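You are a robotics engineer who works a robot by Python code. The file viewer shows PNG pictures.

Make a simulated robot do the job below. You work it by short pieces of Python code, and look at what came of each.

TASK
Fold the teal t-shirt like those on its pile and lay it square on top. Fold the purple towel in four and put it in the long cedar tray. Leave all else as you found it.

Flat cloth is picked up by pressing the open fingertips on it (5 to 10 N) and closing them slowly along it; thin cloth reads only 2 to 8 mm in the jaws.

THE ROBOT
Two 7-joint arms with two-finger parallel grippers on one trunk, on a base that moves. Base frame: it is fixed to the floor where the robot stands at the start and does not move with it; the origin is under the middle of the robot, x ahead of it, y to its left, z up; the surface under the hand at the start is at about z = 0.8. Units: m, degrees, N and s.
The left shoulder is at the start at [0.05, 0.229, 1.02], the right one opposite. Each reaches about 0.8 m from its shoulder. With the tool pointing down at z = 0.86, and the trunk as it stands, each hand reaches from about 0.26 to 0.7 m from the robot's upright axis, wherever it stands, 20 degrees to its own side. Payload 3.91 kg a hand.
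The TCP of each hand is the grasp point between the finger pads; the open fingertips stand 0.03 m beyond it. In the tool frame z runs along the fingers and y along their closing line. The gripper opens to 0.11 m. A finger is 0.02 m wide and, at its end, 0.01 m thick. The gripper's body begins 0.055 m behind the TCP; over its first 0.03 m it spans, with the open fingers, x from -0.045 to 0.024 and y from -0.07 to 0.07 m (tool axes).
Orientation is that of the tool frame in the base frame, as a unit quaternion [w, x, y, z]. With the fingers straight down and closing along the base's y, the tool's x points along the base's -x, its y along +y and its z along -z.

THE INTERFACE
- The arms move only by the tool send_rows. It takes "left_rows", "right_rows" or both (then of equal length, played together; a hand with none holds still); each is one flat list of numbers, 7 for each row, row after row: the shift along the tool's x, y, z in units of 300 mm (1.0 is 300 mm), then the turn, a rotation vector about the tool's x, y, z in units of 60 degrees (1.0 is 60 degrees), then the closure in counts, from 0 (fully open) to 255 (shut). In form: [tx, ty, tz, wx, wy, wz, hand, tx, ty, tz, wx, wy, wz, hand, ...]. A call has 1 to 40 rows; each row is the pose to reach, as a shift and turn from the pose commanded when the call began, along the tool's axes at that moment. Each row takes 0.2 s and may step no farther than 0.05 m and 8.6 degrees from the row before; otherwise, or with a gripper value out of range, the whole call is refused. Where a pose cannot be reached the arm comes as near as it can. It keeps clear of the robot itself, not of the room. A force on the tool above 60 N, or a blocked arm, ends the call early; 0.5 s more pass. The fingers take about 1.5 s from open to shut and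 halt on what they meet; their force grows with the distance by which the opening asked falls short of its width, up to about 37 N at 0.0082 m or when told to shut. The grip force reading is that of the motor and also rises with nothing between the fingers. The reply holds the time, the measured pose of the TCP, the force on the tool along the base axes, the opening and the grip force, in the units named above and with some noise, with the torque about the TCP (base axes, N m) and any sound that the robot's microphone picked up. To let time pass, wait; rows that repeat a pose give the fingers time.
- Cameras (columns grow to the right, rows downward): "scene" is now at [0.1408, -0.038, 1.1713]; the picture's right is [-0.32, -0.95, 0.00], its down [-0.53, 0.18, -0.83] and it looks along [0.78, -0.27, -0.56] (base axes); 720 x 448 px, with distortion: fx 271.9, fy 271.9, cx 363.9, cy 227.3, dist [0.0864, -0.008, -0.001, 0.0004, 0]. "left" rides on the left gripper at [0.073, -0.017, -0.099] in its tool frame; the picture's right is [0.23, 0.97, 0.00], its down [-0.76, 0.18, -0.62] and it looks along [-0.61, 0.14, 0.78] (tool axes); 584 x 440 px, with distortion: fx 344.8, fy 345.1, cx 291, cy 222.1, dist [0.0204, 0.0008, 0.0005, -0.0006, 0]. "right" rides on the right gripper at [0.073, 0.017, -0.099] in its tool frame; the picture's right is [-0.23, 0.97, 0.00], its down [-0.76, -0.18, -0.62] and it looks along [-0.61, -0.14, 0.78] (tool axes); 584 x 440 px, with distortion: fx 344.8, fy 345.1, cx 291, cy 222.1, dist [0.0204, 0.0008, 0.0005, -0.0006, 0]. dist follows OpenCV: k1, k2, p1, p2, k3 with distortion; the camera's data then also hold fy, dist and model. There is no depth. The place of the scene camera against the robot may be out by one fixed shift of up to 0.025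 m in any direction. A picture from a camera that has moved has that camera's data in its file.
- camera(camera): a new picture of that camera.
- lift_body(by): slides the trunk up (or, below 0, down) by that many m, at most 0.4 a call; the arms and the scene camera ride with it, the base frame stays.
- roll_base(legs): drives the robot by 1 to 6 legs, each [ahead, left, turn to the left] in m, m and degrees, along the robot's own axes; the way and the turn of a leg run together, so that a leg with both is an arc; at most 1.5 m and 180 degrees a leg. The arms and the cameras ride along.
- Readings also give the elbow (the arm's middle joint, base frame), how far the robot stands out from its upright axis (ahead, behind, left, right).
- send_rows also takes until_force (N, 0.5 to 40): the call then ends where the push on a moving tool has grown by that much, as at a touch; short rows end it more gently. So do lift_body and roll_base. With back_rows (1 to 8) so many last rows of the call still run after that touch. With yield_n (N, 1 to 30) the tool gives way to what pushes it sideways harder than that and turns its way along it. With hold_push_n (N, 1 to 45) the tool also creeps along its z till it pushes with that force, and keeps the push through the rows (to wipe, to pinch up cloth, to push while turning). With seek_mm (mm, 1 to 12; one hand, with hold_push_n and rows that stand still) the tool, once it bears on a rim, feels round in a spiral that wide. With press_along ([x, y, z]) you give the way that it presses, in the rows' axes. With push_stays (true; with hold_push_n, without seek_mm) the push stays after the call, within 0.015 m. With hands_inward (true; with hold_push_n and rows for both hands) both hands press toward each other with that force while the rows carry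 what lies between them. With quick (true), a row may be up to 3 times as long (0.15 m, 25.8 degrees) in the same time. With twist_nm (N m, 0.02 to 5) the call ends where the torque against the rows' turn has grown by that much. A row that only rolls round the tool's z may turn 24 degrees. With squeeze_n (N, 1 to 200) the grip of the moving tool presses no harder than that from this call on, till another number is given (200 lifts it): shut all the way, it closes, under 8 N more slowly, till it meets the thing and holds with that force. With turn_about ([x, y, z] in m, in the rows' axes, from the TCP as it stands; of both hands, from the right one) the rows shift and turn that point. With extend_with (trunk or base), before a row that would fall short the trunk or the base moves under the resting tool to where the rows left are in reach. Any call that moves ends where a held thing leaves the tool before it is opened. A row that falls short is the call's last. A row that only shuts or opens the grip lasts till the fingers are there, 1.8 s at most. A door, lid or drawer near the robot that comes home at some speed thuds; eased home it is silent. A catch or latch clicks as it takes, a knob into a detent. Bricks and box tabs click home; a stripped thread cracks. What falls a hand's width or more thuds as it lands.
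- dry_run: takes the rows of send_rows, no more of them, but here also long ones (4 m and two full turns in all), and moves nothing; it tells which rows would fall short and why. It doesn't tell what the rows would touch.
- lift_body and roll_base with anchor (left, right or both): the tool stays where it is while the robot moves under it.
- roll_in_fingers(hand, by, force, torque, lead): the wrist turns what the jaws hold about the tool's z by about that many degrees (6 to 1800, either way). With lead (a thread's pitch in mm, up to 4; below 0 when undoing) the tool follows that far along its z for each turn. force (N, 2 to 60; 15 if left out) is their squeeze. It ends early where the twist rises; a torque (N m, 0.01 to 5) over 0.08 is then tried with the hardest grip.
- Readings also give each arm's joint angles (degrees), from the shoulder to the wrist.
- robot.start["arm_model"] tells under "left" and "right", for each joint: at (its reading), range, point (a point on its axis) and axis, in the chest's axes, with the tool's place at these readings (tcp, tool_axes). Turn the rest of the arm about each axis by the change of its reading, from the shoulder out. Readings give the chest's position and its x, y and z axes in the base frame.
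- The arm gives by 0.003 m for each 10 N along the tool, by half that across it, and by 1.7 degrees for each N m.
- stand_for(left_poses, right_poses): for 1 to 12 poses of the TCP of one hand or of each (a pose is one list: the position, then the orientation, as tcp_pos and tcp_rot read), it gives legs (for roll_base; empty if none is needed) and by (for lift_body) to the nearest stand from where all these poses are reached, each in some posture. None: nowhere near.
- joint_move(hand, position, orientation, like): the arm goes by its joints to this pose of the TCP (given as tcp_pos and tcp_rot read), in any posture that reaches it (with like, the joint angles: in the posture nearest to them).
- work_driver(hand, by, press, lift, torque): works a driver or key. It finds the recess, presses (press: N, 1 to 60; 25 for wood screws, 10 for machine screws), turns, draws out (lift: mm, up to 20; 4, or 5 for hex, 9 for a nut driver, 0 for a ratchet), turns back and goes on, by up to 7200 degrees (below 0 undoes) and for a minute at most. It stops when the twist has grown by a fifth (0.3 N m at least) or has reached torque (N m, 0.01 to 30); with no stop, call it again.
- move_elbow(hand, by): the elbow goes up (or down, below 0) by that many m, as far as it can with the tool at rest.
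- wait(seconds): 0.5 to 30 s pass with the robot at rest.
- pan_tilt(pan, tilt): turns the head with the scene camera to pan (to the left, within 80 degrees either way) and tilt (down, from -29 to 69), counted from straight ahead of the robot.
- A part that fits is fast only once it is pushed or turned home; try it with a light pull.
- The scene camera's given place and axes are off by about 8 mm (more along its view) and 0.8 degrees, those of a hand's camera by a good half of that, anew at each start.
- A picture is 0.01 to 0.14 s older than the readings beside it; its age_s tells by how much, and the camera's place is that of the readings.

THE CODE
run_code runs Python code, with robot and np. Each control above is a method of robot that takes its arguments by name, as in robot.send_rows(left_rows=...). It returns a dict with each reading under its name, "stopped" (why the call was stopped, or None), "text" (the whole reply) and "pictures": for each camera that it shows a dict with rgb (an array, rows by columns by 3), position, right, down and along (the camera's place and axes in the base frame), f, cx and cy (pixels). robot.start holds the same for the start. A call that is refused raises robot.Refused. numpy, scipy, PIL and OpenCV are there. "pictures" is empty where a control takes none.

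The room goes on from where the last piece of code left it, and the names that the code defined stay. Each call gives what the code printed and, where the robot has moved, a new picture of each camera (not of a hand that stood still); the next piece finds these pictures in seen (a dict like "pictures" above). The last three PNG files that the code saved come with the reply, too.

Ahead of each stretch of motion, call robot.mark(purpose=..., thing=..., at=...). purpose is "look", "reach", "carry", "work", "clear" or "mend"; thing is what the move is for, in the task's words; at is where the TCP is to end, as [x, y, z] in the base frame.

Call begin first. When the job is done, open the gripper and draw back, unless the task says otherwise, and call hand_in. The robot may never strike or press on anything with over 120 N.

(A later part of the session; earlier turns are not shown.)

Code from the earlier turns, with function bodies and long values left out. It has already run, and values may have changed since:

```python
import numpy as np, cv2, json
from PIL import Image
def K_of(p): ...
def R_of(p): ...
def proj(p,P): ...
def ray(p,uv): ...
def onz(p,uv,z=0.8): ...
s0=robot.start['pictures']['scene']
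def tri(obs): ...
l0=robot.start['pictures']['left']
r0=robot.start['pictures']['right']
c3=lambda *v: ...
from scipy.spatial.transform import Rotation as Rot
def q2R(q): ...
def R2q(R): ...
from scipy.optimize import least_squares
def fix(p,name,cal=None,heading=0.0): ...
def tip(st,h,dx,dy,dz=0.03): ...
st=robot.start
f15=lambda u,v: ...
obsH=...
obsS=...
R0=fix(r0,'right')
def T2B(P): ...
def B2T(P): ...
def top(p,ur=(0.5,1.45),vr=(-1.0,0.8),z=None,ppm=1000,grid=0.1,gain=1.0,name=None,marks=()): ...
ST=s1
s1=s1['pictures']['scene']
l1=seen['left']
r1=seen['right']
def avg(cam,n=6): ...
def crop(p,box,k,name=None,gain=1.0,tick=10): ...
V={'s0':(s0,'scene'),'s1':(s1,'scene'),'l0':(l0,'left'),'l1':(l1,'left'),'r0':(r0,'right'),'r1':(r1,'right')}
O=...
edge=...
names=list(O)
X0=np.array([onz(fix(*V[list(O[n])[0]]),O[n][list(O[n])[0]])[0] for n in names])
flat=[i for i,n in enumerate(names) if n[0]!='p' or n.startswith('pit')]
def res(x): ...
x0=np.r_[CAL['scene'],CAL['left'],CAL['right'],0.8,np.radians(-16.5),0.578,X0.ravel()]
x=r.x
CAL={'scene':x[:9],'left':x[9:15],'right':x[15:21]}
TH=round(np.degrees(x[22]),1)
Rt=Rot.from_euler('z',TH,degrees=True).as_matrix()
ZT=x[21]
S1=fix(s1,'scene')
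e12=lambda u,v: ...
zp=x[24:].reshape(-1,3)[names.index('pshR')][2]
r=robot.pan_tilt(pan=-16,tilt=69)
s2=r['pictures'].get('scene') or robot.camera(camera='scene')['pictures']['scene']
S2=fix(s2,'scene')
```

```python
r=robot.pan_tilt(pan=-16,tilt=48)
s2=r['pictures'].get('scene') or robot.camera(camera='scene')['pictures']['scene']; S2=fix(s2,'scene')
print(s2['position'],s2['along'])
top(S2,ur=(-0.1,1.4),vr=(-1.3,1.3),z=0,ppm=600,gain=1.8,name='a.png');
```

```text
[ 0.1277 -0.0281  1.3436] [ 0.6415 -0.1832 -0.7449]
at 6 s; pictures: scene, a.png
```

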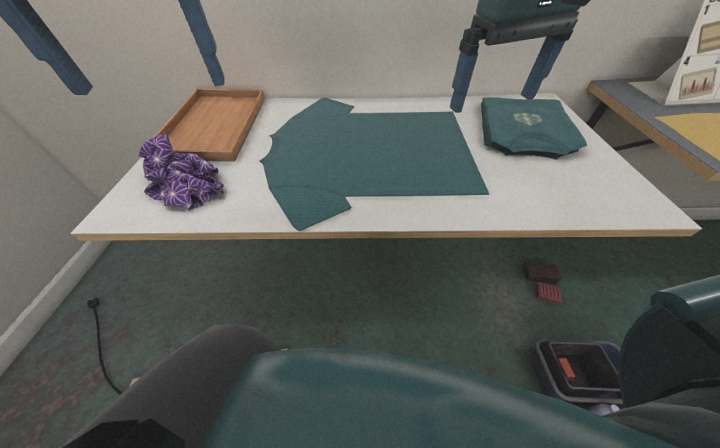

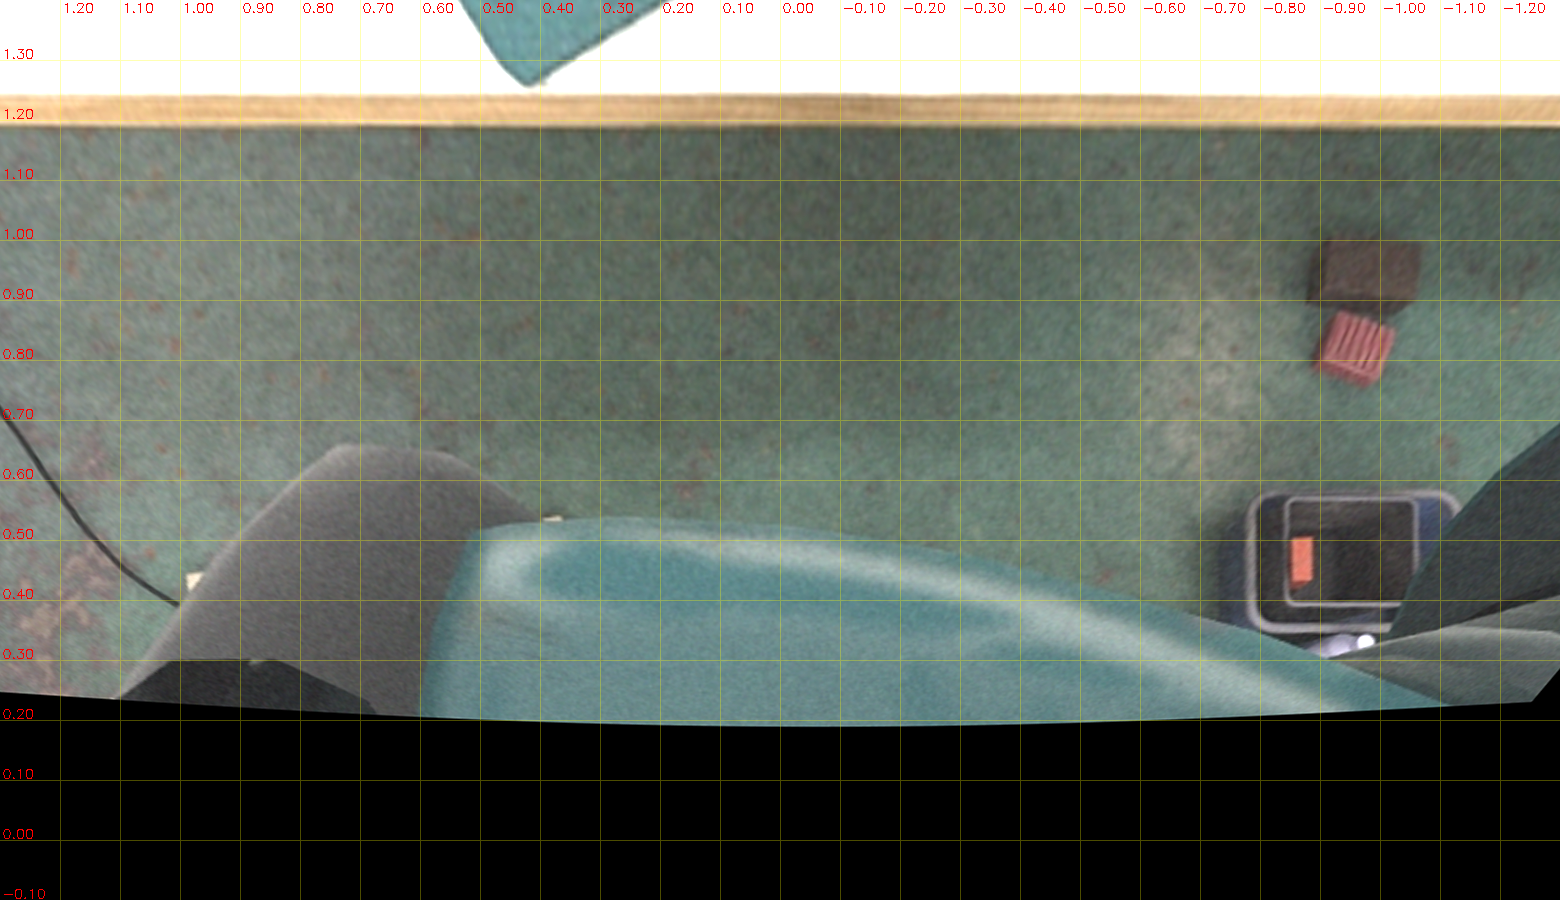

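```python
AM=robot.start['arm_model']
def rodr(a,t):
    a=np.asarray(a,float); a=a/np.linalg.norm(a); K=np.array([[0,-a[2],a[1]],[a[2],0,-a[0]],[-a[1],a[0],0]])
    return np.eye(3)+np.sin(t)*K+(1-np.cos(t))*K@K
def fk(h,q,full=False):
    m=AM[h]; R=np.eye(3); t=np.zeros(3); pts=[]; axs=[]
    for i in range(7):
        p=np.array(m['point'][i]); a=np.array(m['axis'][i])
        pts.append(R@p+t); axs.append(R@a)
        Ri=rodr(a,np.radians(q[i]-m['at'][i]))
        t=t+R@(p-Ri@p); R=R@Ri
    P=R@np.array(m['tcp'])+t; RR=R@np.array(m['tool_axes']).T
    return (P,RR,np.array(pts),np.array(axs)) if full else (P,RR)
for h in('left','right'):
    P,R=fk(h,ST[h+'_joint angles']); print(P+ST['chest position'],ST[h+'_tcp_pos'],np.round(R2q(R),3))
def state(): 
    global ST
    ST=robot.camera(camera='scene'); return ST
def pose(h,s=None):
    s=s or ST
    return np.array(s[h+'_tcp_pos']),q2R(s[h+'_tcp_rot'])
def row(P0,R0,P,R,g):
    return list(R0.T@(P-P0)/0.3)+list(Rot.from_matrix(R0.T@R).as_rotvec()/np.radians(60))+[float(g)]
state()
DOWN=np.array([[-1,0,0],[0,1,0],[0,0,-1.]])
P0,R0=pose('right')
for x in (0.3,0.25,0.2,0.15,0.1):
    Rk=Rot.from_euler('y',25,degrees=True).as_matrix()@DOWN
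    rows=row(P0,R0,np.array([0.35,-0.1,0.9]),DOWN,255)+row(P0,R0,np.array([0.35,0,0.8]),Rk,255)+row(P0,R0,np.array([x,0,0.8]),Rk,255)
    print(x,robot.dry_run(right_rows=rows)['text'])
```

```text
Traceback (most recent call last):
  File "code12", line 16, in <module>
    P,R=fk(h,ST[h+'_joint angles']); print(P+ST['chest position'],ST[h+'_tcp_pos'],np.round(R2q(R),3))
             ~~^^^^^^^^^^^^^^^^^^^
KeyError: 'left_joint angles'
at 6 s; pictures: none, as the robot has not moved
```

```python
print(ST.keys(), r.keys())
ST=r
for h in('left','right'):
    P,R=fk(h,ST[h+'_joint angles']); print(P+ST['chest position'],ST[h+'_tcp_pos'],np.round(R2q(R),3))
def pose(h,s=None):
    s=s or ST
    return np.array(s[h+'_tcp_pos']),q2R(s[h+'_tcp_rot'])
def row(P0,R0,P,R,g):
    return list(R0.T@(P-P0)/0.3)+list(Rot.from_matrix(R0.T@R).as_rotvec()/np.radians(60))+[float(g)]
DOWN=np.array([[-1,0,0],[0,1,0],[0,0,-1.]])
P0,R0=pose('right')
for x in (0.3,0.25,0.2,0.15,0.1):
    Rk=Rot.from_euler('y',35,degrees=True).as_matrix()@DOWN
    rows=row(P0,R0,np.array([0.35,-0.1,0.9]),DOWN,255)+row(P0,R0,np.array([0.35,0,0.8]),Rk,255)+row(P0,R0,np.array([x,0,0.8]),Rk,255)
    print(x,robot.dry_run(right_rows=rows)['text'])
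```

```text
dict_keys(['stopped', 'text', 'taken', 'pictures']) dict_keys(['stopped', 'text', 'clock', 'left_tcp_pos', 'left_tcp_rot', 'left_wrist_force', 'left_wrist_torque', 'left_width', 'left_grasp_force', 'left_joint angles', 'left_elbow', 'right_tcp_pos', 'right_tcp_rot', 'right_wrist_force', 'right_wrist_torque', 'right_width', 'right_grasp_force', 'right_joint angles', 'right_elbow', 'trunk travel left (down, up)', 'robot x, y, heading', 'stands out', 'chest position', 'chest axes', 'head pan, tilt', 'pictures'])
[0.47208706 0.09361882 1.24559432] [0.4719, 0.0931, 1.2454] [ 0.004 -0.002  1.    -0.   ]
[ 0.46445456 -0.33781315  1.17281039] [0.4647, -0.3379, 1.1727] [-0.003  0.002  1.     0.004]
0.3 every row is in reach
0.25 every row is in reach
0.2 every row is in reach
0.15 every row is in reach
0.1 right hand would fall short: row 3 (row 3: the arm would meet the robot's body; short by 0.034 m and 0.0 degrees; no clear posture reaches the last pose from here; it does with the base -0.071 m ahead and 0.071 to the left; with extend_with the robot looks for a place from which the rows are in reach)
at 6 s; pictures: scene
```

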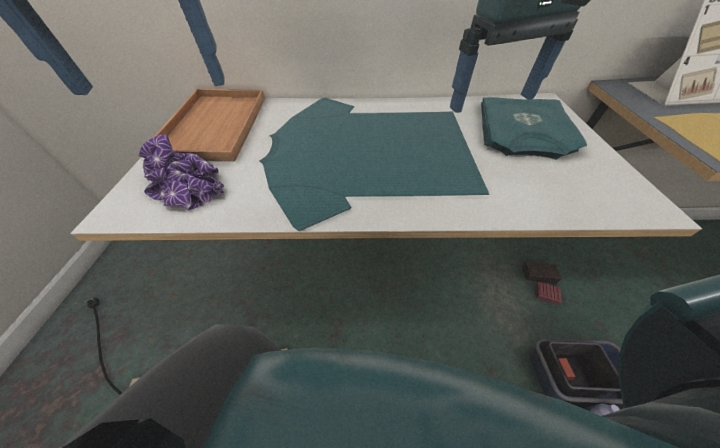

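```python
import re
for z in (0.74,0.78,0.84,0.9,0.96,1.02,1.08):
  o=[]
  for y in (0,-0.07,-0.14):
    Rk=Rot.from_euler('y',45,degrees=True).as_matrix()@DOWN
    rows=row(P0,R0,np.array([0.35,-0.1,0.9]),DOWN,255)+row(P0,R0,np.array([0.33,y,z]),Rk,255)+row(P0,R0,np.array([0.05,y,z]),Rk,255)
    t=robot.dry_run(right_rows=rows)['text']
    m=re.search(r'row (\d): (.*?); short by ([\d.]+) m',t)
    o.append((m.group(1),m.group(2)[:40],round(0.05+float(m.group(3)),3)) if m else t[:60])
  print(z,o)
def RT(yaw=0,tilt=0,roll=0):
    # table-frame orientation; tilt>0: fingers point away from the robot
    return Rt@Rot.from_euler('z',yaw,degrees=True).as_matrix()@Rot.from_euler('y',-tilt,degrees=True).as_matrix()@DOWN@Rot.from_euler('z',roll,degrees=True).as_matrix()
for u in (1.0,1.1,1.15,1.2,1.3):
    a=robot.stand_for(left_poses=[list(T2B([u,0.17,0.83]))+R2q(RT())],right_poses=[list(T2B([u,-0.33,0.83]))+R2q(RT())])
    print(u,a['text'])
```

```text
0.74 [('3', "the arm would meet the robot's body", 0.193), ('3', "the arm would meet the robot's body", 0.193), ('3', "the arm would meet the robot's body", 0.191)]
0.78 [('3', "the arm would meet the robot's body", 0.191), ('3', "the arm would meet the robot's body", 0.191), ('3', "the arm would meet the robot's body", 0.191)]
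0.84 [('3', "the arm would meet the robot's body", 0.136), ('3', "the arm would meet the robot's body", 0.136), ('3', "the arm would meet the robot's body", 0.136)]
0.9 [('3', "the arm would meet the robot's body", 0.136), ('3', "the arm would meet the robot's body", 0.136), ('3', "the arm would meet the robot's body", 0.135)]
0.96 [('3', "the arm would meet the robot's body", 0.136), ('3', "the arm would meet the robot's body", 0.136), ('3', "the arm would meet the robot's body", 0.135)]
1.02 [('3', "the arm would meet the robot's body", 0.136), ('3', "the arm would meet the robot's body", 0.135), ('3', "the arm would meet the robot's body", 0.135)]
1.08 [('2', 'the arm would meet the other arm', 0.074), ('3', "the arm would meet the robot's body", 0.158), ('3', "the arm would meet the robot's body", 0.158)]
1.0 legs: [[0.375, -0.3, 0.0], [0.0, 0.0, -15.0]]
by: -0.2
1.1 legs: None
by: None
1.15 legs: None
by: None
1.2 legs: None
by: None
1.3 legs: None
by: None
at 6 s; pictures: scene
```

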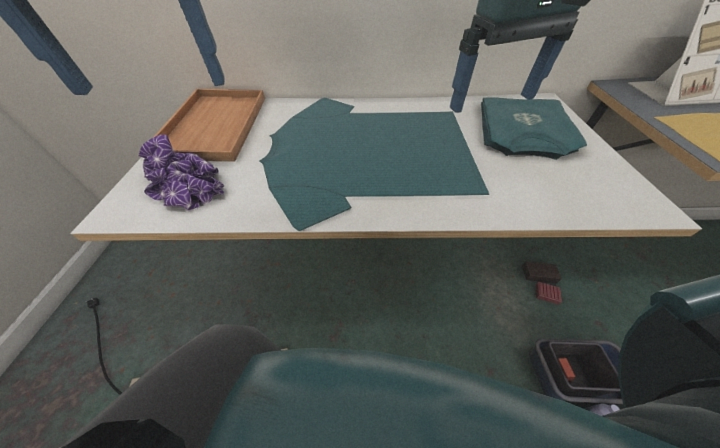

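```python
Rk=Rot.from_euler('y',45,degrees=True).as_matrix()@DOWN
def okpt(P,R=Rk,via=None):
    rows=row(P0,R0,np.array([0.35,-0.1,0.9]),DOWN,255)+row(P0,R0,np.array([0.3,P[1],max(P[2],0.86)]) if via is None else via,R,255)+row(P0,R0,np.array(P),R,255)
    return 'every row' in robot.dry_run(right_rows=rows)['text']
for z in (0.74,0.76,0.78,0.79,0.8,0.81,0.83,0.9):
    lo,hi=0.05,0.3
    for i in range(6):
        m=(lo+hi)/2
        if okpt([m,-0.03,z],via=np.array([0.3,-0.03,z])): hi=m
        else: lo=m
    print(z,round(hi,3))
for y in (-0.12,-0.18,-0.24):
    lo,hi=0.0,0.3
    for i in range(5):
        m=(lo+hi)/2
        if okpt([m,y,0.82],via=np.array([0.3,y,0.82])): hi=m
        else: lo=m
    print('y',y,round(hi,3))
for u in (1.0,1.03,1.06,1.09):
    a=robot.stand_for(left_poses=[list(T2B([u,0.25,0.83]))+R2q(RT())],right_poses=[list(T2B([u,-0.25,0.83]))+R2q(RT())])
    print(u,a['text'], B2T([a['legs'][0][0],a['legs'][0][1],0]) if a['legs'] else '')
for u in (1.1,1.2,1.3):
    a=robot.stand_for(left_poses=[list(T2B([u,0.25,0.95]))+R2q(RT(tilt=70))],right_poses=[list(T2B([u,-0.25,0.95]))+R2q(RT(tilt=70))])
    print(u,a['text'], B2T([a['legs'][0][0],a['legs'][0][1],0]) if a['legs'] else '')
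```

```text
0.74 0.191
0.76 0.191
0.78 0.191
0.79 0.179
0.8 0.136
0.81 0.136
0.83 0.136
0.9 0.136
y -0.12 0.141
y -0.18 0.141
y -0.24 0.009
1.0 legs: [[0.375, -0.225, 0.0], [0.0, 0.0, -15.0]]
by: -0.2 [ 0.42307699 -0.11070617  0.        ]
1.03 legs: [[0.375, -0.225, 0.0], [0.0, 0.0, -15.0]]
by: -0.2 [ 0.42307699 -0.11070617  0.        ]
1.06 legs: None
by: None 
1.09 legs: None
by: None 
1.1 legs: [[0.375, -0.15, 0.0], [0.0, 0.0, -15.0]]
by: -0.1 [ 0.40202699 -0.03872078  0.        ]
1.2 legs: [[0.375, -0.225, 0.0], [0.0, 0.0, -15.0]]
by: -0.2 [ 0.42307699 -0.11070617  0.        ]
1.3 legs: None
by: None
at 6 s; pictures: scene
```

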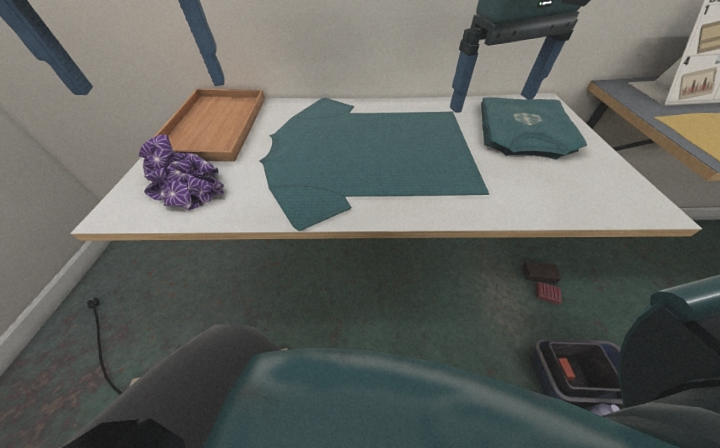

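```python
def SF(L,R):
    kw={}
    if L: kw['left_poses']=[list(T2B(p))+R2q(o) for p,o in L]
    if R: kw['right_poses']=[list(T2B(p))+R2q(o) for p,o in R]
    a=robot.stand_for(**kw)
    if a['legs'] is None: return None
    x,y,th=ST['robot x, y, heading']
    for l in a['legs']:
        c,s=np.cos(np.radians(th)),np.sin(np.radians(th)); x+=c*l[0]-s*l[1]; y+=s*l[0]+c*l[1]; th+=l[2]
    return B2T([x,y,0])[:2].round(3),round(th-TH,1),a['by']
for u in (1.1,1.15,1.19):
    print('pile',u,SF([([u+.02,-0.49,1.18],RT(-10,85))],[([u-.02,-0.72,1.18],RT(-10,85))]))
for u in (1.0,1.1,1.2,1.25):
    print('tray',u,SF([([u,0.66,1.15],RT(0,85))],[([u,0.47,1.15],RT(0,85))]))
print(SF([([0.75,0.8,0.85],RT())],[([0.75,0.5,0.85],RT())]))
print(SF([([0.75,-0.5,0.85],RT())],[([0.75,-0.8,0.85],RT())]))
print(SF([([-1.0,0.2,0.85],RT(180))],[([-1.0,0.5,0.85],RT(180))]))
S0=fix(s0,'scene');L0=fix(l0,'left');L1=fix(l1,'left');S2=fix(s2,'scene')
print('bin',[ (B2T(X).round(3),e) for X,e in [tri([(S0,c3(1786,1232)),(S1,c3(1706,1312)),(S2,(551,345))])]])
print('slat',[ (B2T(X).round(3),e) for X,e in [tri([(S0,c3(761,1320)),(L1,c3(928,110)),(L0,(312,51))])]])
crop(s2,(500,300,660,440),8,'a.png',gain=2);
```

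```text
pile 1.1 (array([ 0.417, -0.349]), np.float64(-13.7), -0.1)
pile 1.15 (array([ 0.417, -0.349]), np.float64(-13.7), -0.1)
pile 1.19 None
tray 1.0 (array([0.965, 0.984]), np.float64(46.3), 0.0)
tray 1.1 (array([0.821, 0.942]), np.float64(-73.7), 0.0)
tray 1.2 (array([0.821, 0.942]), np.float64(-43.7), -0.1)
tray 1.25 (array([0.821, 0.942]), np.float64(-43.7), -0.1)
(array([0.893, 0.963]), np.float64(16.3), 0.0)
(array([ 0.417, -0.349]), np.float64(1.3), -0.1)
None
bin [(array([ 0.494, -0.713,  0.207]), [0.0032, 0.0037, 0.0069])]
slat [(array([0.54 , 0.363, 0.009]), [0.0045, 0.0031, 0.0024])]
at 6 s; pictures: scene, a.png
```

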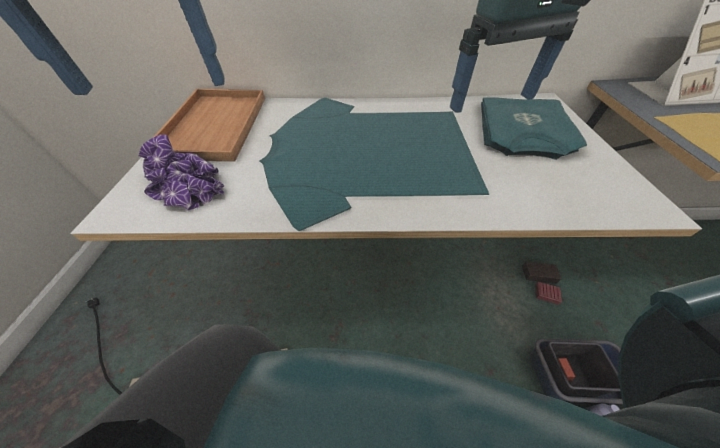

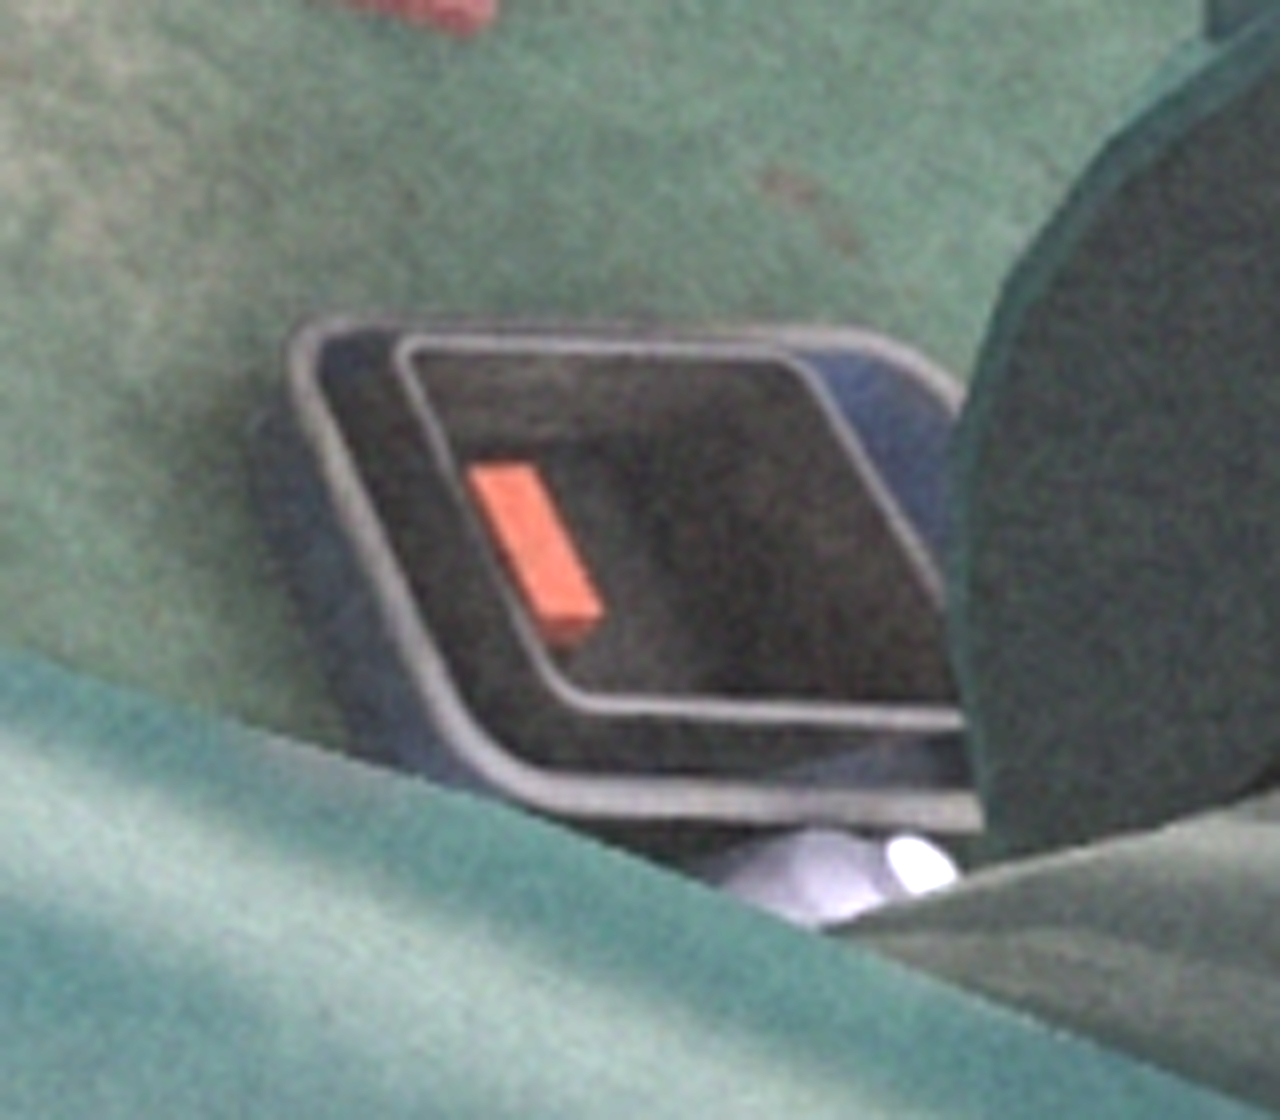

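```python
from scipy.spatial.transform import Slerp, RotationSpline
from scipy.interpolate import PchipInterpolator
def G(w): return float(np.clip(255*(1-w/0.11),0,255))
GR={'left':0.,'right':0.}
def stand(s=None):
    x,y,th=(s or ST)['robot x, y, heading']; p=B2T([x,y,0]); return p[0],p[1],th-TH
def show(r=None):
    r=r or ST
    print('t',r['clock'],'stopped',r['stopped'],'stand',np.round(stand(r),3),'chest z',r['chest position'][2],'out',r['stands out'])
    for h in('left','right'):
        P,R=pose(h,r)
        print(' ',h,'tcp',B2T(P).round(4),'tip',B2T(P+0.03*R[:,2]).round(4),'F',B2T(r[h+'_wrist_force']).round(1),'w',r[h+'_width'],'gf',r[h+'_grasp_force'],'q',r[h+'_joint angles'])
    for l in r['text'].split('\n'):
        if not re.match(r'(clock|left_|right_|trunk tr|robot x|stands out|chest|head pan)',l): print('  >',l)
def W(u,v,z,R,g=None):
    # waypoint given by the fingertips' middle, table frame
    return (T2B([u,v,z])-0.03*R[:,2],R,g)
def sample(h,wps,n,start=None,ts=None,ease=True):
    P0,R0=start or pose(h)
    Ps=np.array([P0]+[w[0] for w in wps]); Rs=Rot.from_matrix([R0]+[w[1] for w in wps])
    gs=[GR[h]]
    for w in wps: gs.append(gs[-1] if w[2] is None else w[2])
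    if ts is None:
        d=np.maximum(np.linalg.norm(np.diff(Ps,axis=0),axis=1)/0.05,np.degrees((Rs[:-1].inv()*Rs[1:]).magnitude())/8.6)+1e-3
        ts=np.r_[0,np.cumsum(d)]/d.sum()
    else: ts=np.r_[0,ts]/ts[-1]
    s=np.arange(1,n+1)/n
    if ease: s=s-0.6*np.sin(2*np.pi*s)/(2*np.pi)
    s=np.clip(s,0,1)
    P=PchipInterpolator(ts,Ps)(s); R=Slerp(ts,Rs)(s).as_matrix(); g=np.interp(s,ts,gs)
    return list(zip(P,R,g))
def mkrows(h,seq):
    P0,R0=pose(h); o=[]
    for P,R,g in seq: o+=row(P0,R0,P,R,np.clip(round(g),0,255))
    return [float(x) for x in o]
def steps(h,seq):
    P0,R0=pose(h); Ps=np.array([P0]+[s[0] for s in seq]); Rs=Rot.from_matrix([R0]+[s[1] for s in seq])
    return np.linalg.norm(np.diff(Ps,axis=0),axis=1).max(),np.degrees((Rs[:-1].inv()*Rs[1:]).magnitude()).max()
def plan(L=None,R=None,vmax=0.04,amax=7.5,ts=None,nmin=2,ease=True):
    for n in range(nmin,81):
        S={h:sample(h,w,n,ts=ts,ease=ease) for h,w in(('left',L),('right',R)) if w}
        if all(steps(h,s)[0]<=vmax and steps(h,s)[1]<=amax for h,s in S.items()): return S
    raise Exception('too long')
def dry(S): return robot.dry_run(**{h+'_rows':mkrows(h,s) for h,s in S.items()})['text']
def send(S,check=True,quiet=False,**kw):
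    global ST
    n=len(list(S.values())[0])
    for a in range(0,n,40):
        C={h:s[a:a+40] for h,s in S.items()}
        if check:
            t=dry(C)
            if 'every row' not in t: print('DRY:',t); raise Exception('dry run falls short')
        ST=robot.send_rows(**{h+'_rows':mkrows(h,s) for h,s in C.items()},**kw)
        for h,s in C.items(): GR[h]=s[-1][2]
        if ST['stopped']: break
    if not quiet: show()
    return ST
def emul(wps,su,sv,sh,sz):
    # a pose meant for a future stand, moved to the present one
    x,y,th=ST['robot x, y, heading']; Rn=Rot.from_euler('z',th,degrees=True).as_matrix(); Rf=Rot.from_euler('z',sh+TH,degrees=True).as_matrix()
    M=Rn@Rf.T; o=T2B([su,sv,sz]); c=np.array([x,y,ST['chest position'][2]])
    return [(M@(P-o)+c,M@R,g) for P,R,g in wps]
def dryat(L,R,*s):
    S={}
    for h,w in(('left',L),('right',R)):
        if w: S[h]=emul([(a,b,255 if c is None else c) for a,b,c in w],*s)
    return dry(S)
for s in [(0.42,-0.09,0,1.15),(0.41,-0.10,0,1.15),(0.41,-0.10,0,1.12)]:
  for tl in (0,15):
    L=[W(0.62,0.17,0.9,RT(0,tl),140),W(0.602,0.17,0.80,RT(0,tl),140),W(0.7,0.17,0.92,RT(0,0)),W(0.82,0.17,0.99,RT(0,0)),W(0.93,0.17,0.93,RT(0,0)),W(1.03,0.17,0.82,RT(0,0))]
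    R=[W(0.72,-0.33,0.9,RT(0,30),140),W(0.72,-0.33,0.80,RT(0,30),140),W(0.76,-0.33,0.86,RT(0,20)),W(0.82,-0.33,0.89,RT(0,0)),W(0.88,-0.33,0.86,RT(0,-20)),W(0.92,-0.33,0.82,RT(0,-35))]
    print(s,tl,dryat(L,R,*s))
```

```text
(0.42, -0.09, 0, 1.15) 0 left hand would fall short: row 1, 2, 3 (row 1: joint 4 at its end (1 is at the shoulder); short by 0.106 m and 0.0 degrees; another posture of the arm reaches the last pose; with extend_with the robot looks for a place from which the rows are in reach)
right hand would fall short: row 1, 2, 3 (row 1: joint 4 at its end (1 is at the shoulder); short by 0.081 m and 9.0 degrees; another posture of the arm reaches the last pose; with extend_with the robot looks for a place from which the rows are in reach)
(0.42, -0.09, 0, 1.15) 15 left hand would fall short: row 1, 2, 3 (row 1: joint 4 at its end (1 is at the shoulder); short by 0.152 m and 6.0 degrees; another posture of the arm reaches the last pose; with extend_with the robot looks for a place from which the rows are in reach)
right hand would fall short: row 1, 2, 3 (row 1: joint 4 at its end (1 is at the shoulder); short by 0.081 m and 9.0 degrees; another posture of the arm reaches the last pose; with extend_with the robot looks for a place from which the rows are in reach)
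(0.41, -0.1, 0, 1.15) 0 left hand would fall short: row 1, 2, 3 (row 1: joint 4 at its end (1 is at the shoulder); short by 0.096 m and 0.0 degrees; another posture of the arm reaches the last pose; with extend_with the robot looks for a place from which the rows are in reach)
right hand would fall short: row 1, 2, 3 (row 1: joint 4 at its end (1 is at the shoulder); short by 0.074 m and 9.0 degrees; another posture of the arm reaches the last pose; with extend_with the robot looks for a place from which the rows are in reach)
(0.41, -0.1, 0, 1.15) 15 left hand would fall short: row 1, 2, 3 (row 1: joint 4 at its end (1 is at the shoulder); short by 0.146 m and 6.0 degrees; another posture of the arm reaches the last pose; with extend_with the robot looks for a place from which the rows are in reach)
right hand would fall short: row 1, 2, 3 (row 1: joint 4 at its end (1 is at the shoulder); short by 0.075 m and 9.0 degrees; another posture of the arm reaches the last pose; with extend_with the robot looks for a place from which the rows are in reach)
(0.41, -0.1, 0, 1.12) 0 left hand would fall short: row 1, 2, 3 (row 1: joint 4 at its end (1 is at the shoulder); short by 0.087 m and 0.0 degrees; another posture of the arm reaches the last pose; with extend_with the robot looks for a place from which the rows are in reach)
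right hand would fall short: row 1, 2, 3 (row 1: joint 4 at its end (1 is at the shoulder); short by 0.069 m and 9.0 degrees; another posture of the arm reaches the last pose; with extend_with the robot looks for a place from which the rows are in reach)
(0.41, -0.1, 0, 1.12) 15 left hand would fall short: row 1, 2, 3 (row 1: joint 4 at its end (1 is at the shoulder); short by 0.134 m and 6.0 degrees; another posture of the arm reaches the last pose; with extend_with the robot looks for a place from which the rows are in reach)
right hand would fall short: row 1, 2, 3 (row 1: joint 4 at its end (1 is at the shoulder); short by 0.069 m and 9.0 degrees; another posture of the arm reaches the last pose; with extend_with the robot looks for a place from which the rows are in reach)
at 6 s; pictures: scene
```

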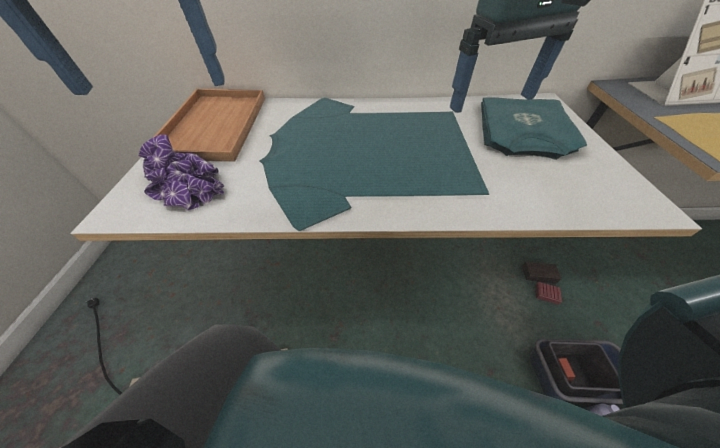

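```python
for q4 in (2,10,20,30,60,90,120,130,140,144):
    q=list(AM['left']['at']); q[3]=q4; P,R,pts,ax=fk('left',q,True); print(q4,np.linalg.norm(pts[5]-pts[1]).round(3),end='; ')
print(np.linalg.norm(P-pts[5]))
def toChest(P,R,s):
    su,sv,sh,sz=s; Rf=Rot.from_euler('z',sh+TH,degrees=True).as_matrix()
    return Rf.T@(P-T2B([su,sv,sz])),Rf.T@R
def ik(h,P,R,q0,reg=0.002):
    lo,hi=np.array(AM[h]['range']).T
    q0=np.clip(q0,lo+1.01,hi-1.01)
    def f(q):
        p,r=fk(h,q); return np.r_[(p-P)*1000,np.degrees(Rot.from_matrix(r@R.T).as_rotvec())*3,(q-q0)*reg]
    s=least_squares(f,q0,bounds=(lo+1,hi-1),max_nfev=60)
    return s.x,np.linalg.norm(s.fun[:3]),np.linalg.norm(s.fun[3:6])/3
def wd(h,w,s):
    P,R=toChest(w[0],w[1],s); return round(float(np.linalg.norm(P-0.19*R[:,2]-[0.05,0.229 if h=='left' else -0.229,0])),3)
for s in [(0.41,-0.09,0,1.22),(0.41,-0.15,0,1.22),(0.30,-0.09,0,1.22),(0.25,-0.09,0,1.22),(0.25,-0.09,0,1.15)]:
    print(s,[wd('left',w,s) for w in [W(0.602,0.17,0.87,RT(0,0)),W(0.602,0.17,0.80,RT(0,0)),W(0.602,0.17,0.80,RT(0,25)),W(0.82,0.17,0.99,RT(0,0)),W(1.03,0.17,0.82,RT(0,0))]],
     [wd('right',w,s) for w in [W(0.72,-0.33,0.87,RT(0,30)),W(0.72,-0.33,0.80,RT(0,30)),W(0.92,-0.33,0.82,RT(0,-35))]])
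```

```text
2 0.611; 10 0.611; 20 0.608; 30 0.6; 60 0.548; 90 0.46; 120 0.34; 130 0.294; 140 0.246; 144 0.227; 0.1900044736315438
(0.41, -0.09, 0, 1.22) [0.195, 0.247, 0.228, 0.361, 0.599] [0.219, 0.274, 0.626]
(0.41, -0.15, 0, 1.22) [0.213, 0.262, 0.244, 0.371, 0.605] [0.224, 0.278, 0.628]
(0.3, -0.09, 0, 1.22) [0.285, 0.323, 0.274, 0.471, 0.704] [0.305, 0.347, 0.73]
(0.25, -0.09, 0, 1.22) [0.33, 0.364, 0.305, 0.521, 0.753] [0.349, 0.386, 0.778]
(0.25, -0.09, 0, 1.15) [0.309, 0.33, 0.259, 0.524, 0.739] [0.323, 0.349, 0.761]
at 6 s; pictures: none, as the robot has not moved
```

```python
def leg_to(u,v,hd,frm=None):
    su,sv,sh=frm or stand(); d=np.array([u-su,v-sv]); th=np.radians(hd-sh); a=np.radians(sh)+th/2
    k=1 if abs(th)<1e-4 else (th/2)/np.sin(th/2)
    return [float(k*(np.cos(a)*d[0]+np.sin(a)*d[1])),float(k*(-np.sin(a)*d[0]+np.cos(a)*d[1])),float(hd-sh)]
def drive(u,v,hd,**kw):
    global ST
    ST=robot.roll_base(legs=[leg_to(u,v,hd)],**kw); show(); return ST
def mark(purpose,thing,uvz): robot.mark(purpose=purpose,thing=thing,at=[round(float(x),3) for x in T2B(uvz)])
def cam(name='scene',n=3):
    return fix(avg(name,n),name,heading=ST['robot x, y, heading'][2])
mark('reach','teal t-shirt',[0.72,-0.33,0.83])
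drive(0.26,-0.09,0)
ST=robot.pan_tilt(pan=0,tilt=48)
S3=cam()
top(S3,name='a.png');
```

```text
t 7.9 stopped None stand [ 0.254 -0.088 -0.2  ] chest z 1.2191 out [0.52, 0.3, 0.4, 0.55]
  left tcp [0.7243 0.0051 1.2455] tip [0.7245 0.0051 1.2155] F [-0.1  0.2  0.1] w 0.11 gf 0.2 q [125.5, 22.6, -102.6, 80.3, -58.6, 97.2, -123.7]
  right tcp [ 0.717  -0.4263  1.1729] tip [ 0.7168 -0.4261  1.1429] F [ 0.1 -0.2 -0.1] w 0.11 gf 0.0 q [124.7, 57.5, -111.7, 91.7, 108.8, -97.7, 32.2]
at 9 s; pictures: scene, right, left, a.png
```

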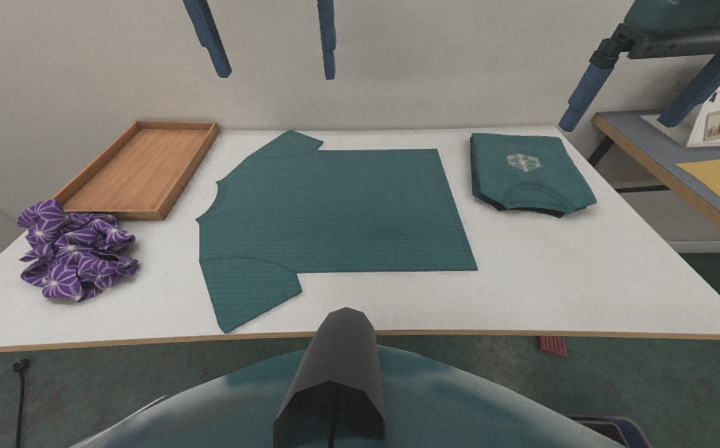

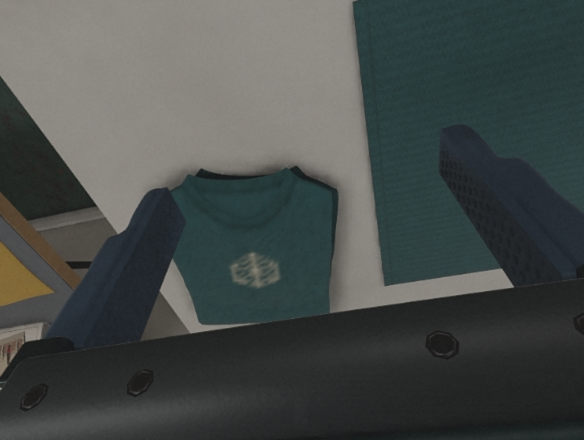

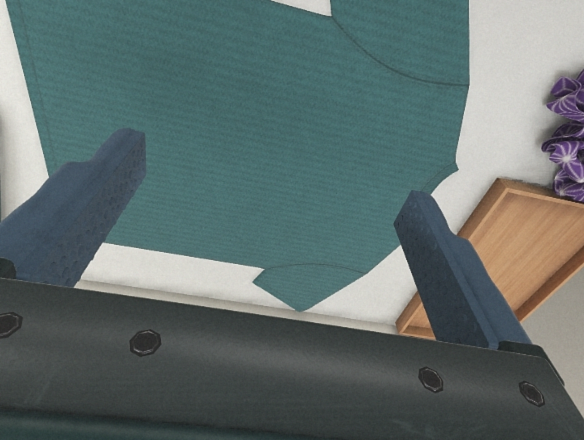

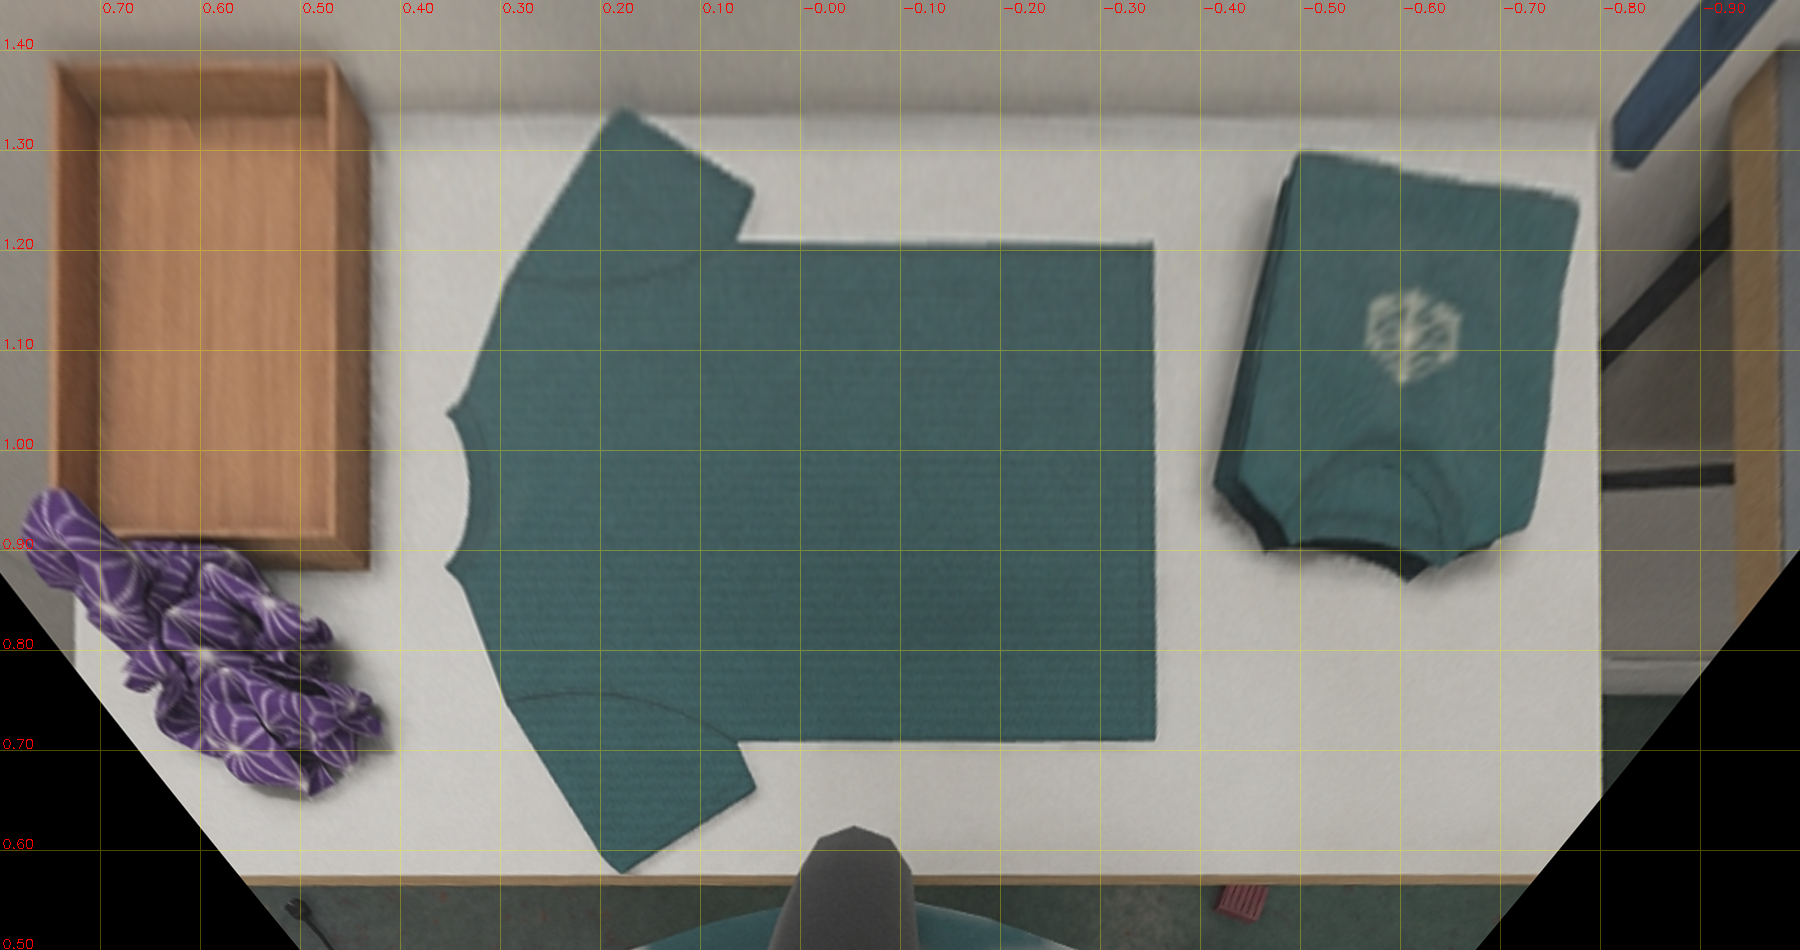

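```python
R3=cam('right'); L3=cam('left'); S1=fix(s1,'scene')
X,e=tri([(S3,(522.5,162)),(R3,(255.3,270.2)),(S1,e12(695,445)),(S2,(527,118.5))]); print('print',B2T(X).round(3),e)
a=top(S3,ur=(0.8,1.33),vr=(-0.82,-0.35),z=X[2],ppm=1500,grid=0.05,gain=1.5)
b=top(R3,ur=(0.8,1.33),vr=(-0.82,-0.35),z=X[2],ppm=1500,grid=0.05,gain=2)
Image.fromarray(np.hstack([a,b])).save('a.png')
top(L3,name='b.png',ur=(0.6,1.4),vr=(-0.4,0.75));
L=[W(0.63,0.14,0.95,RT(0,15),G(.05)),W(0.604,0.168,0.84,RT(0,25),G(.05))]
R=[W(0.72,-0.34,0.95,RT(0,15),G(.05)),W(0.72,-0.325,0.84,RT(0,25),G(.05))]
S=plan(L,R); print(len(S['left']),dry(S))
```

```text
print [ 1.076 -0.584  0.827] [0.0014, 0.0004, 0.0014, 0.0028]
18 every row is in reach
at 9 s; pictures: scene, a.png, b.png
```

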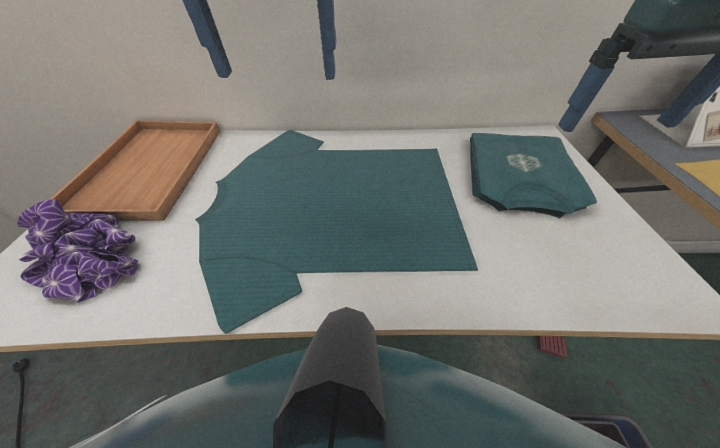

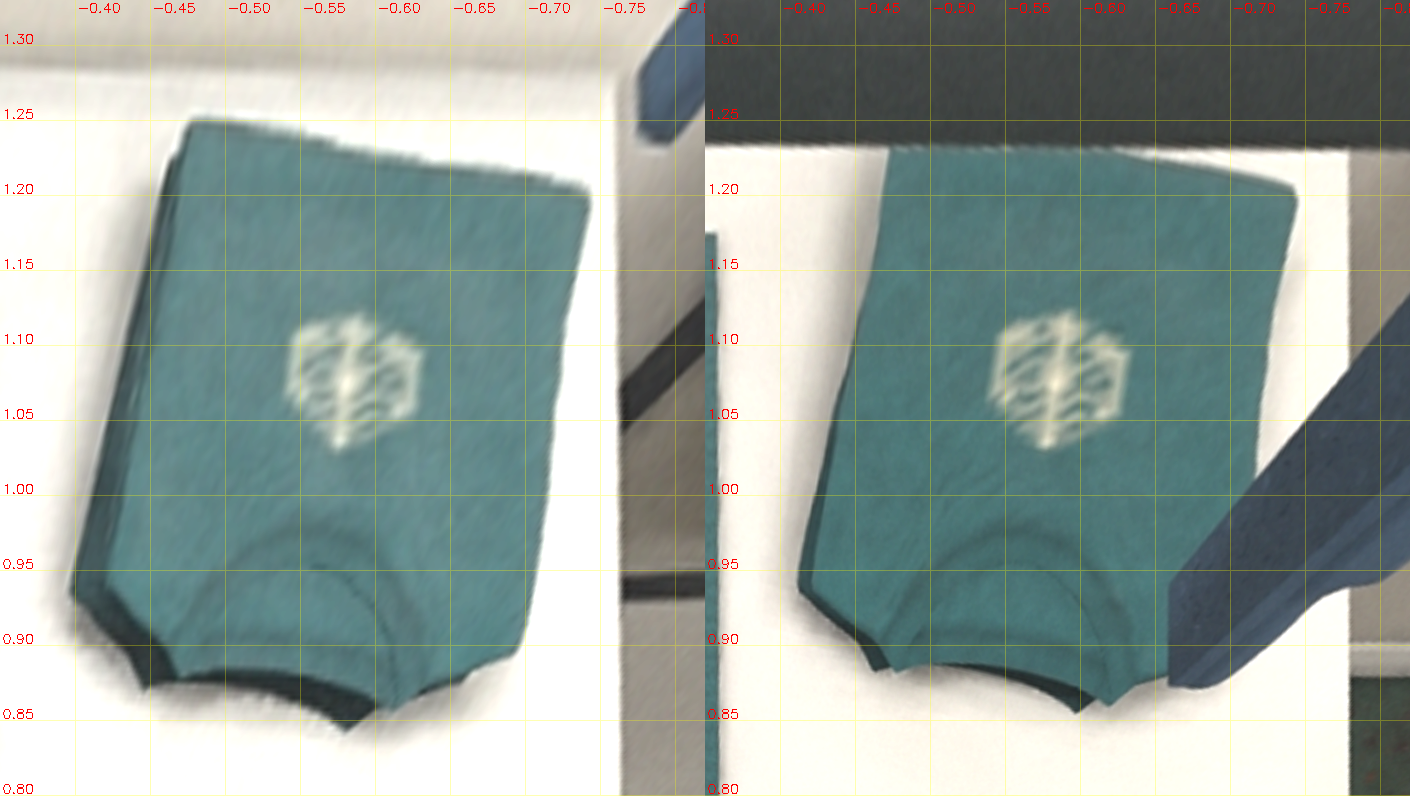

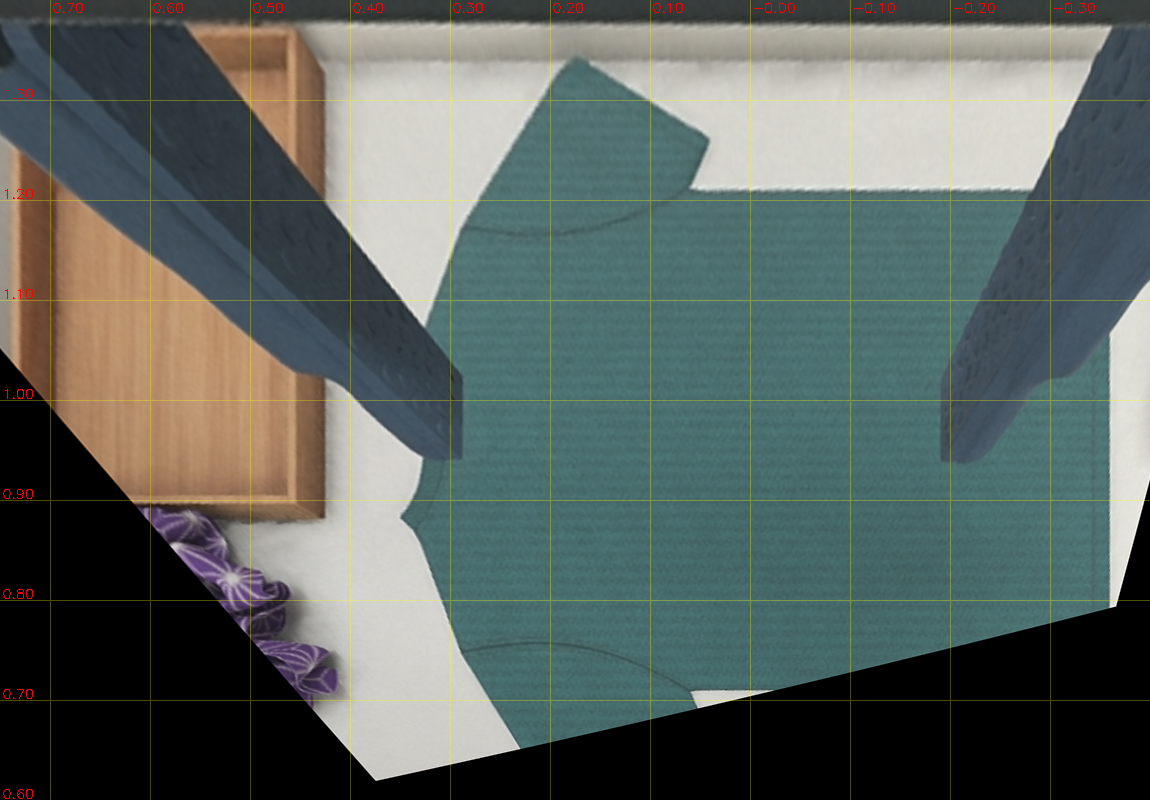

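```python
PILE=np.array([[1.25,-0.475],[1.203,-0.744],[0.897,-0.696],[0.859,-0.616],[0.881,-0.473],[0.94,-0.422]])
L=[W(0.63,0.14,0.95,RT(0,15),G(.05)),W(0.612,0.169,0.83,RT(0,25),G(.05))]
R=[W(0.725,-0.34,0.95,RT(0,15),G(.05)),W(0.726,-0.322,0.83,RT(0,25),G(.05))]
mark('reach','teal t-shirt',[0.715,-0.322,0.857])
send(plan(L,R))
def handtop(h,c,half=0.1,z=None,ppm=3500,gain=1.5,p=None):
    p=p or cam(h,2); P,R=pose(h); w=ST[h+'_width']
    mk=[B2T(P+R@[dx,s*(w/2),0.03]) for dx in(-.01,.01) for s in(-1,1)]
    return top(p,ur=(c[0]-half,c[0]+half),vr=(c[1]-half,c[1]+half),z=z or ZT+0.003,ppm=ppm,grid=0.02,gain=gain,marks=mk)
def hs(ims,name):
    H=min(i.shape[0] for i in ims); Image.fromarray(np.hstack([i[:H] for i in ims])).save(name)
hs([handtop('left',(0.65,0.17),gain=1.2),handtop('right',(0.76,-0.32),gain=1.7)],'a.png')
```

```text
t 13.1 stopped None stand [ 0.255 -0.088 -0.2  ] chest z 1.2189 out [0.48, 0.3, 0.57, 0.52]
  left tcp [0.5985 0.1677 0.8567] tip [0.6113 0.1677 0.8296] F [-0.3  0.   0.3] w 0.0503 gf 0.1 q [79.0, 65.4, -124.2, 131.2, -154.9, 59.1, -89.0]
  right tcp [ 0.7132 -0.3222  0.8568] tip [ 0.7258 -0.3222  0.8296] F [-0.6 -0.1  0.9] w 0.05 gf 0.0 q [87.5, 49.3, -124.6, 110.3, 44.0, -50.3, 84.1]
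  > left joints allow a turn about the tool's z of: [90.0, -280.0]
  > right joints allow a turn about the tool's z of: [100.0, -270.0]
at 13 s; pictures: scene, right, left, a.png
```

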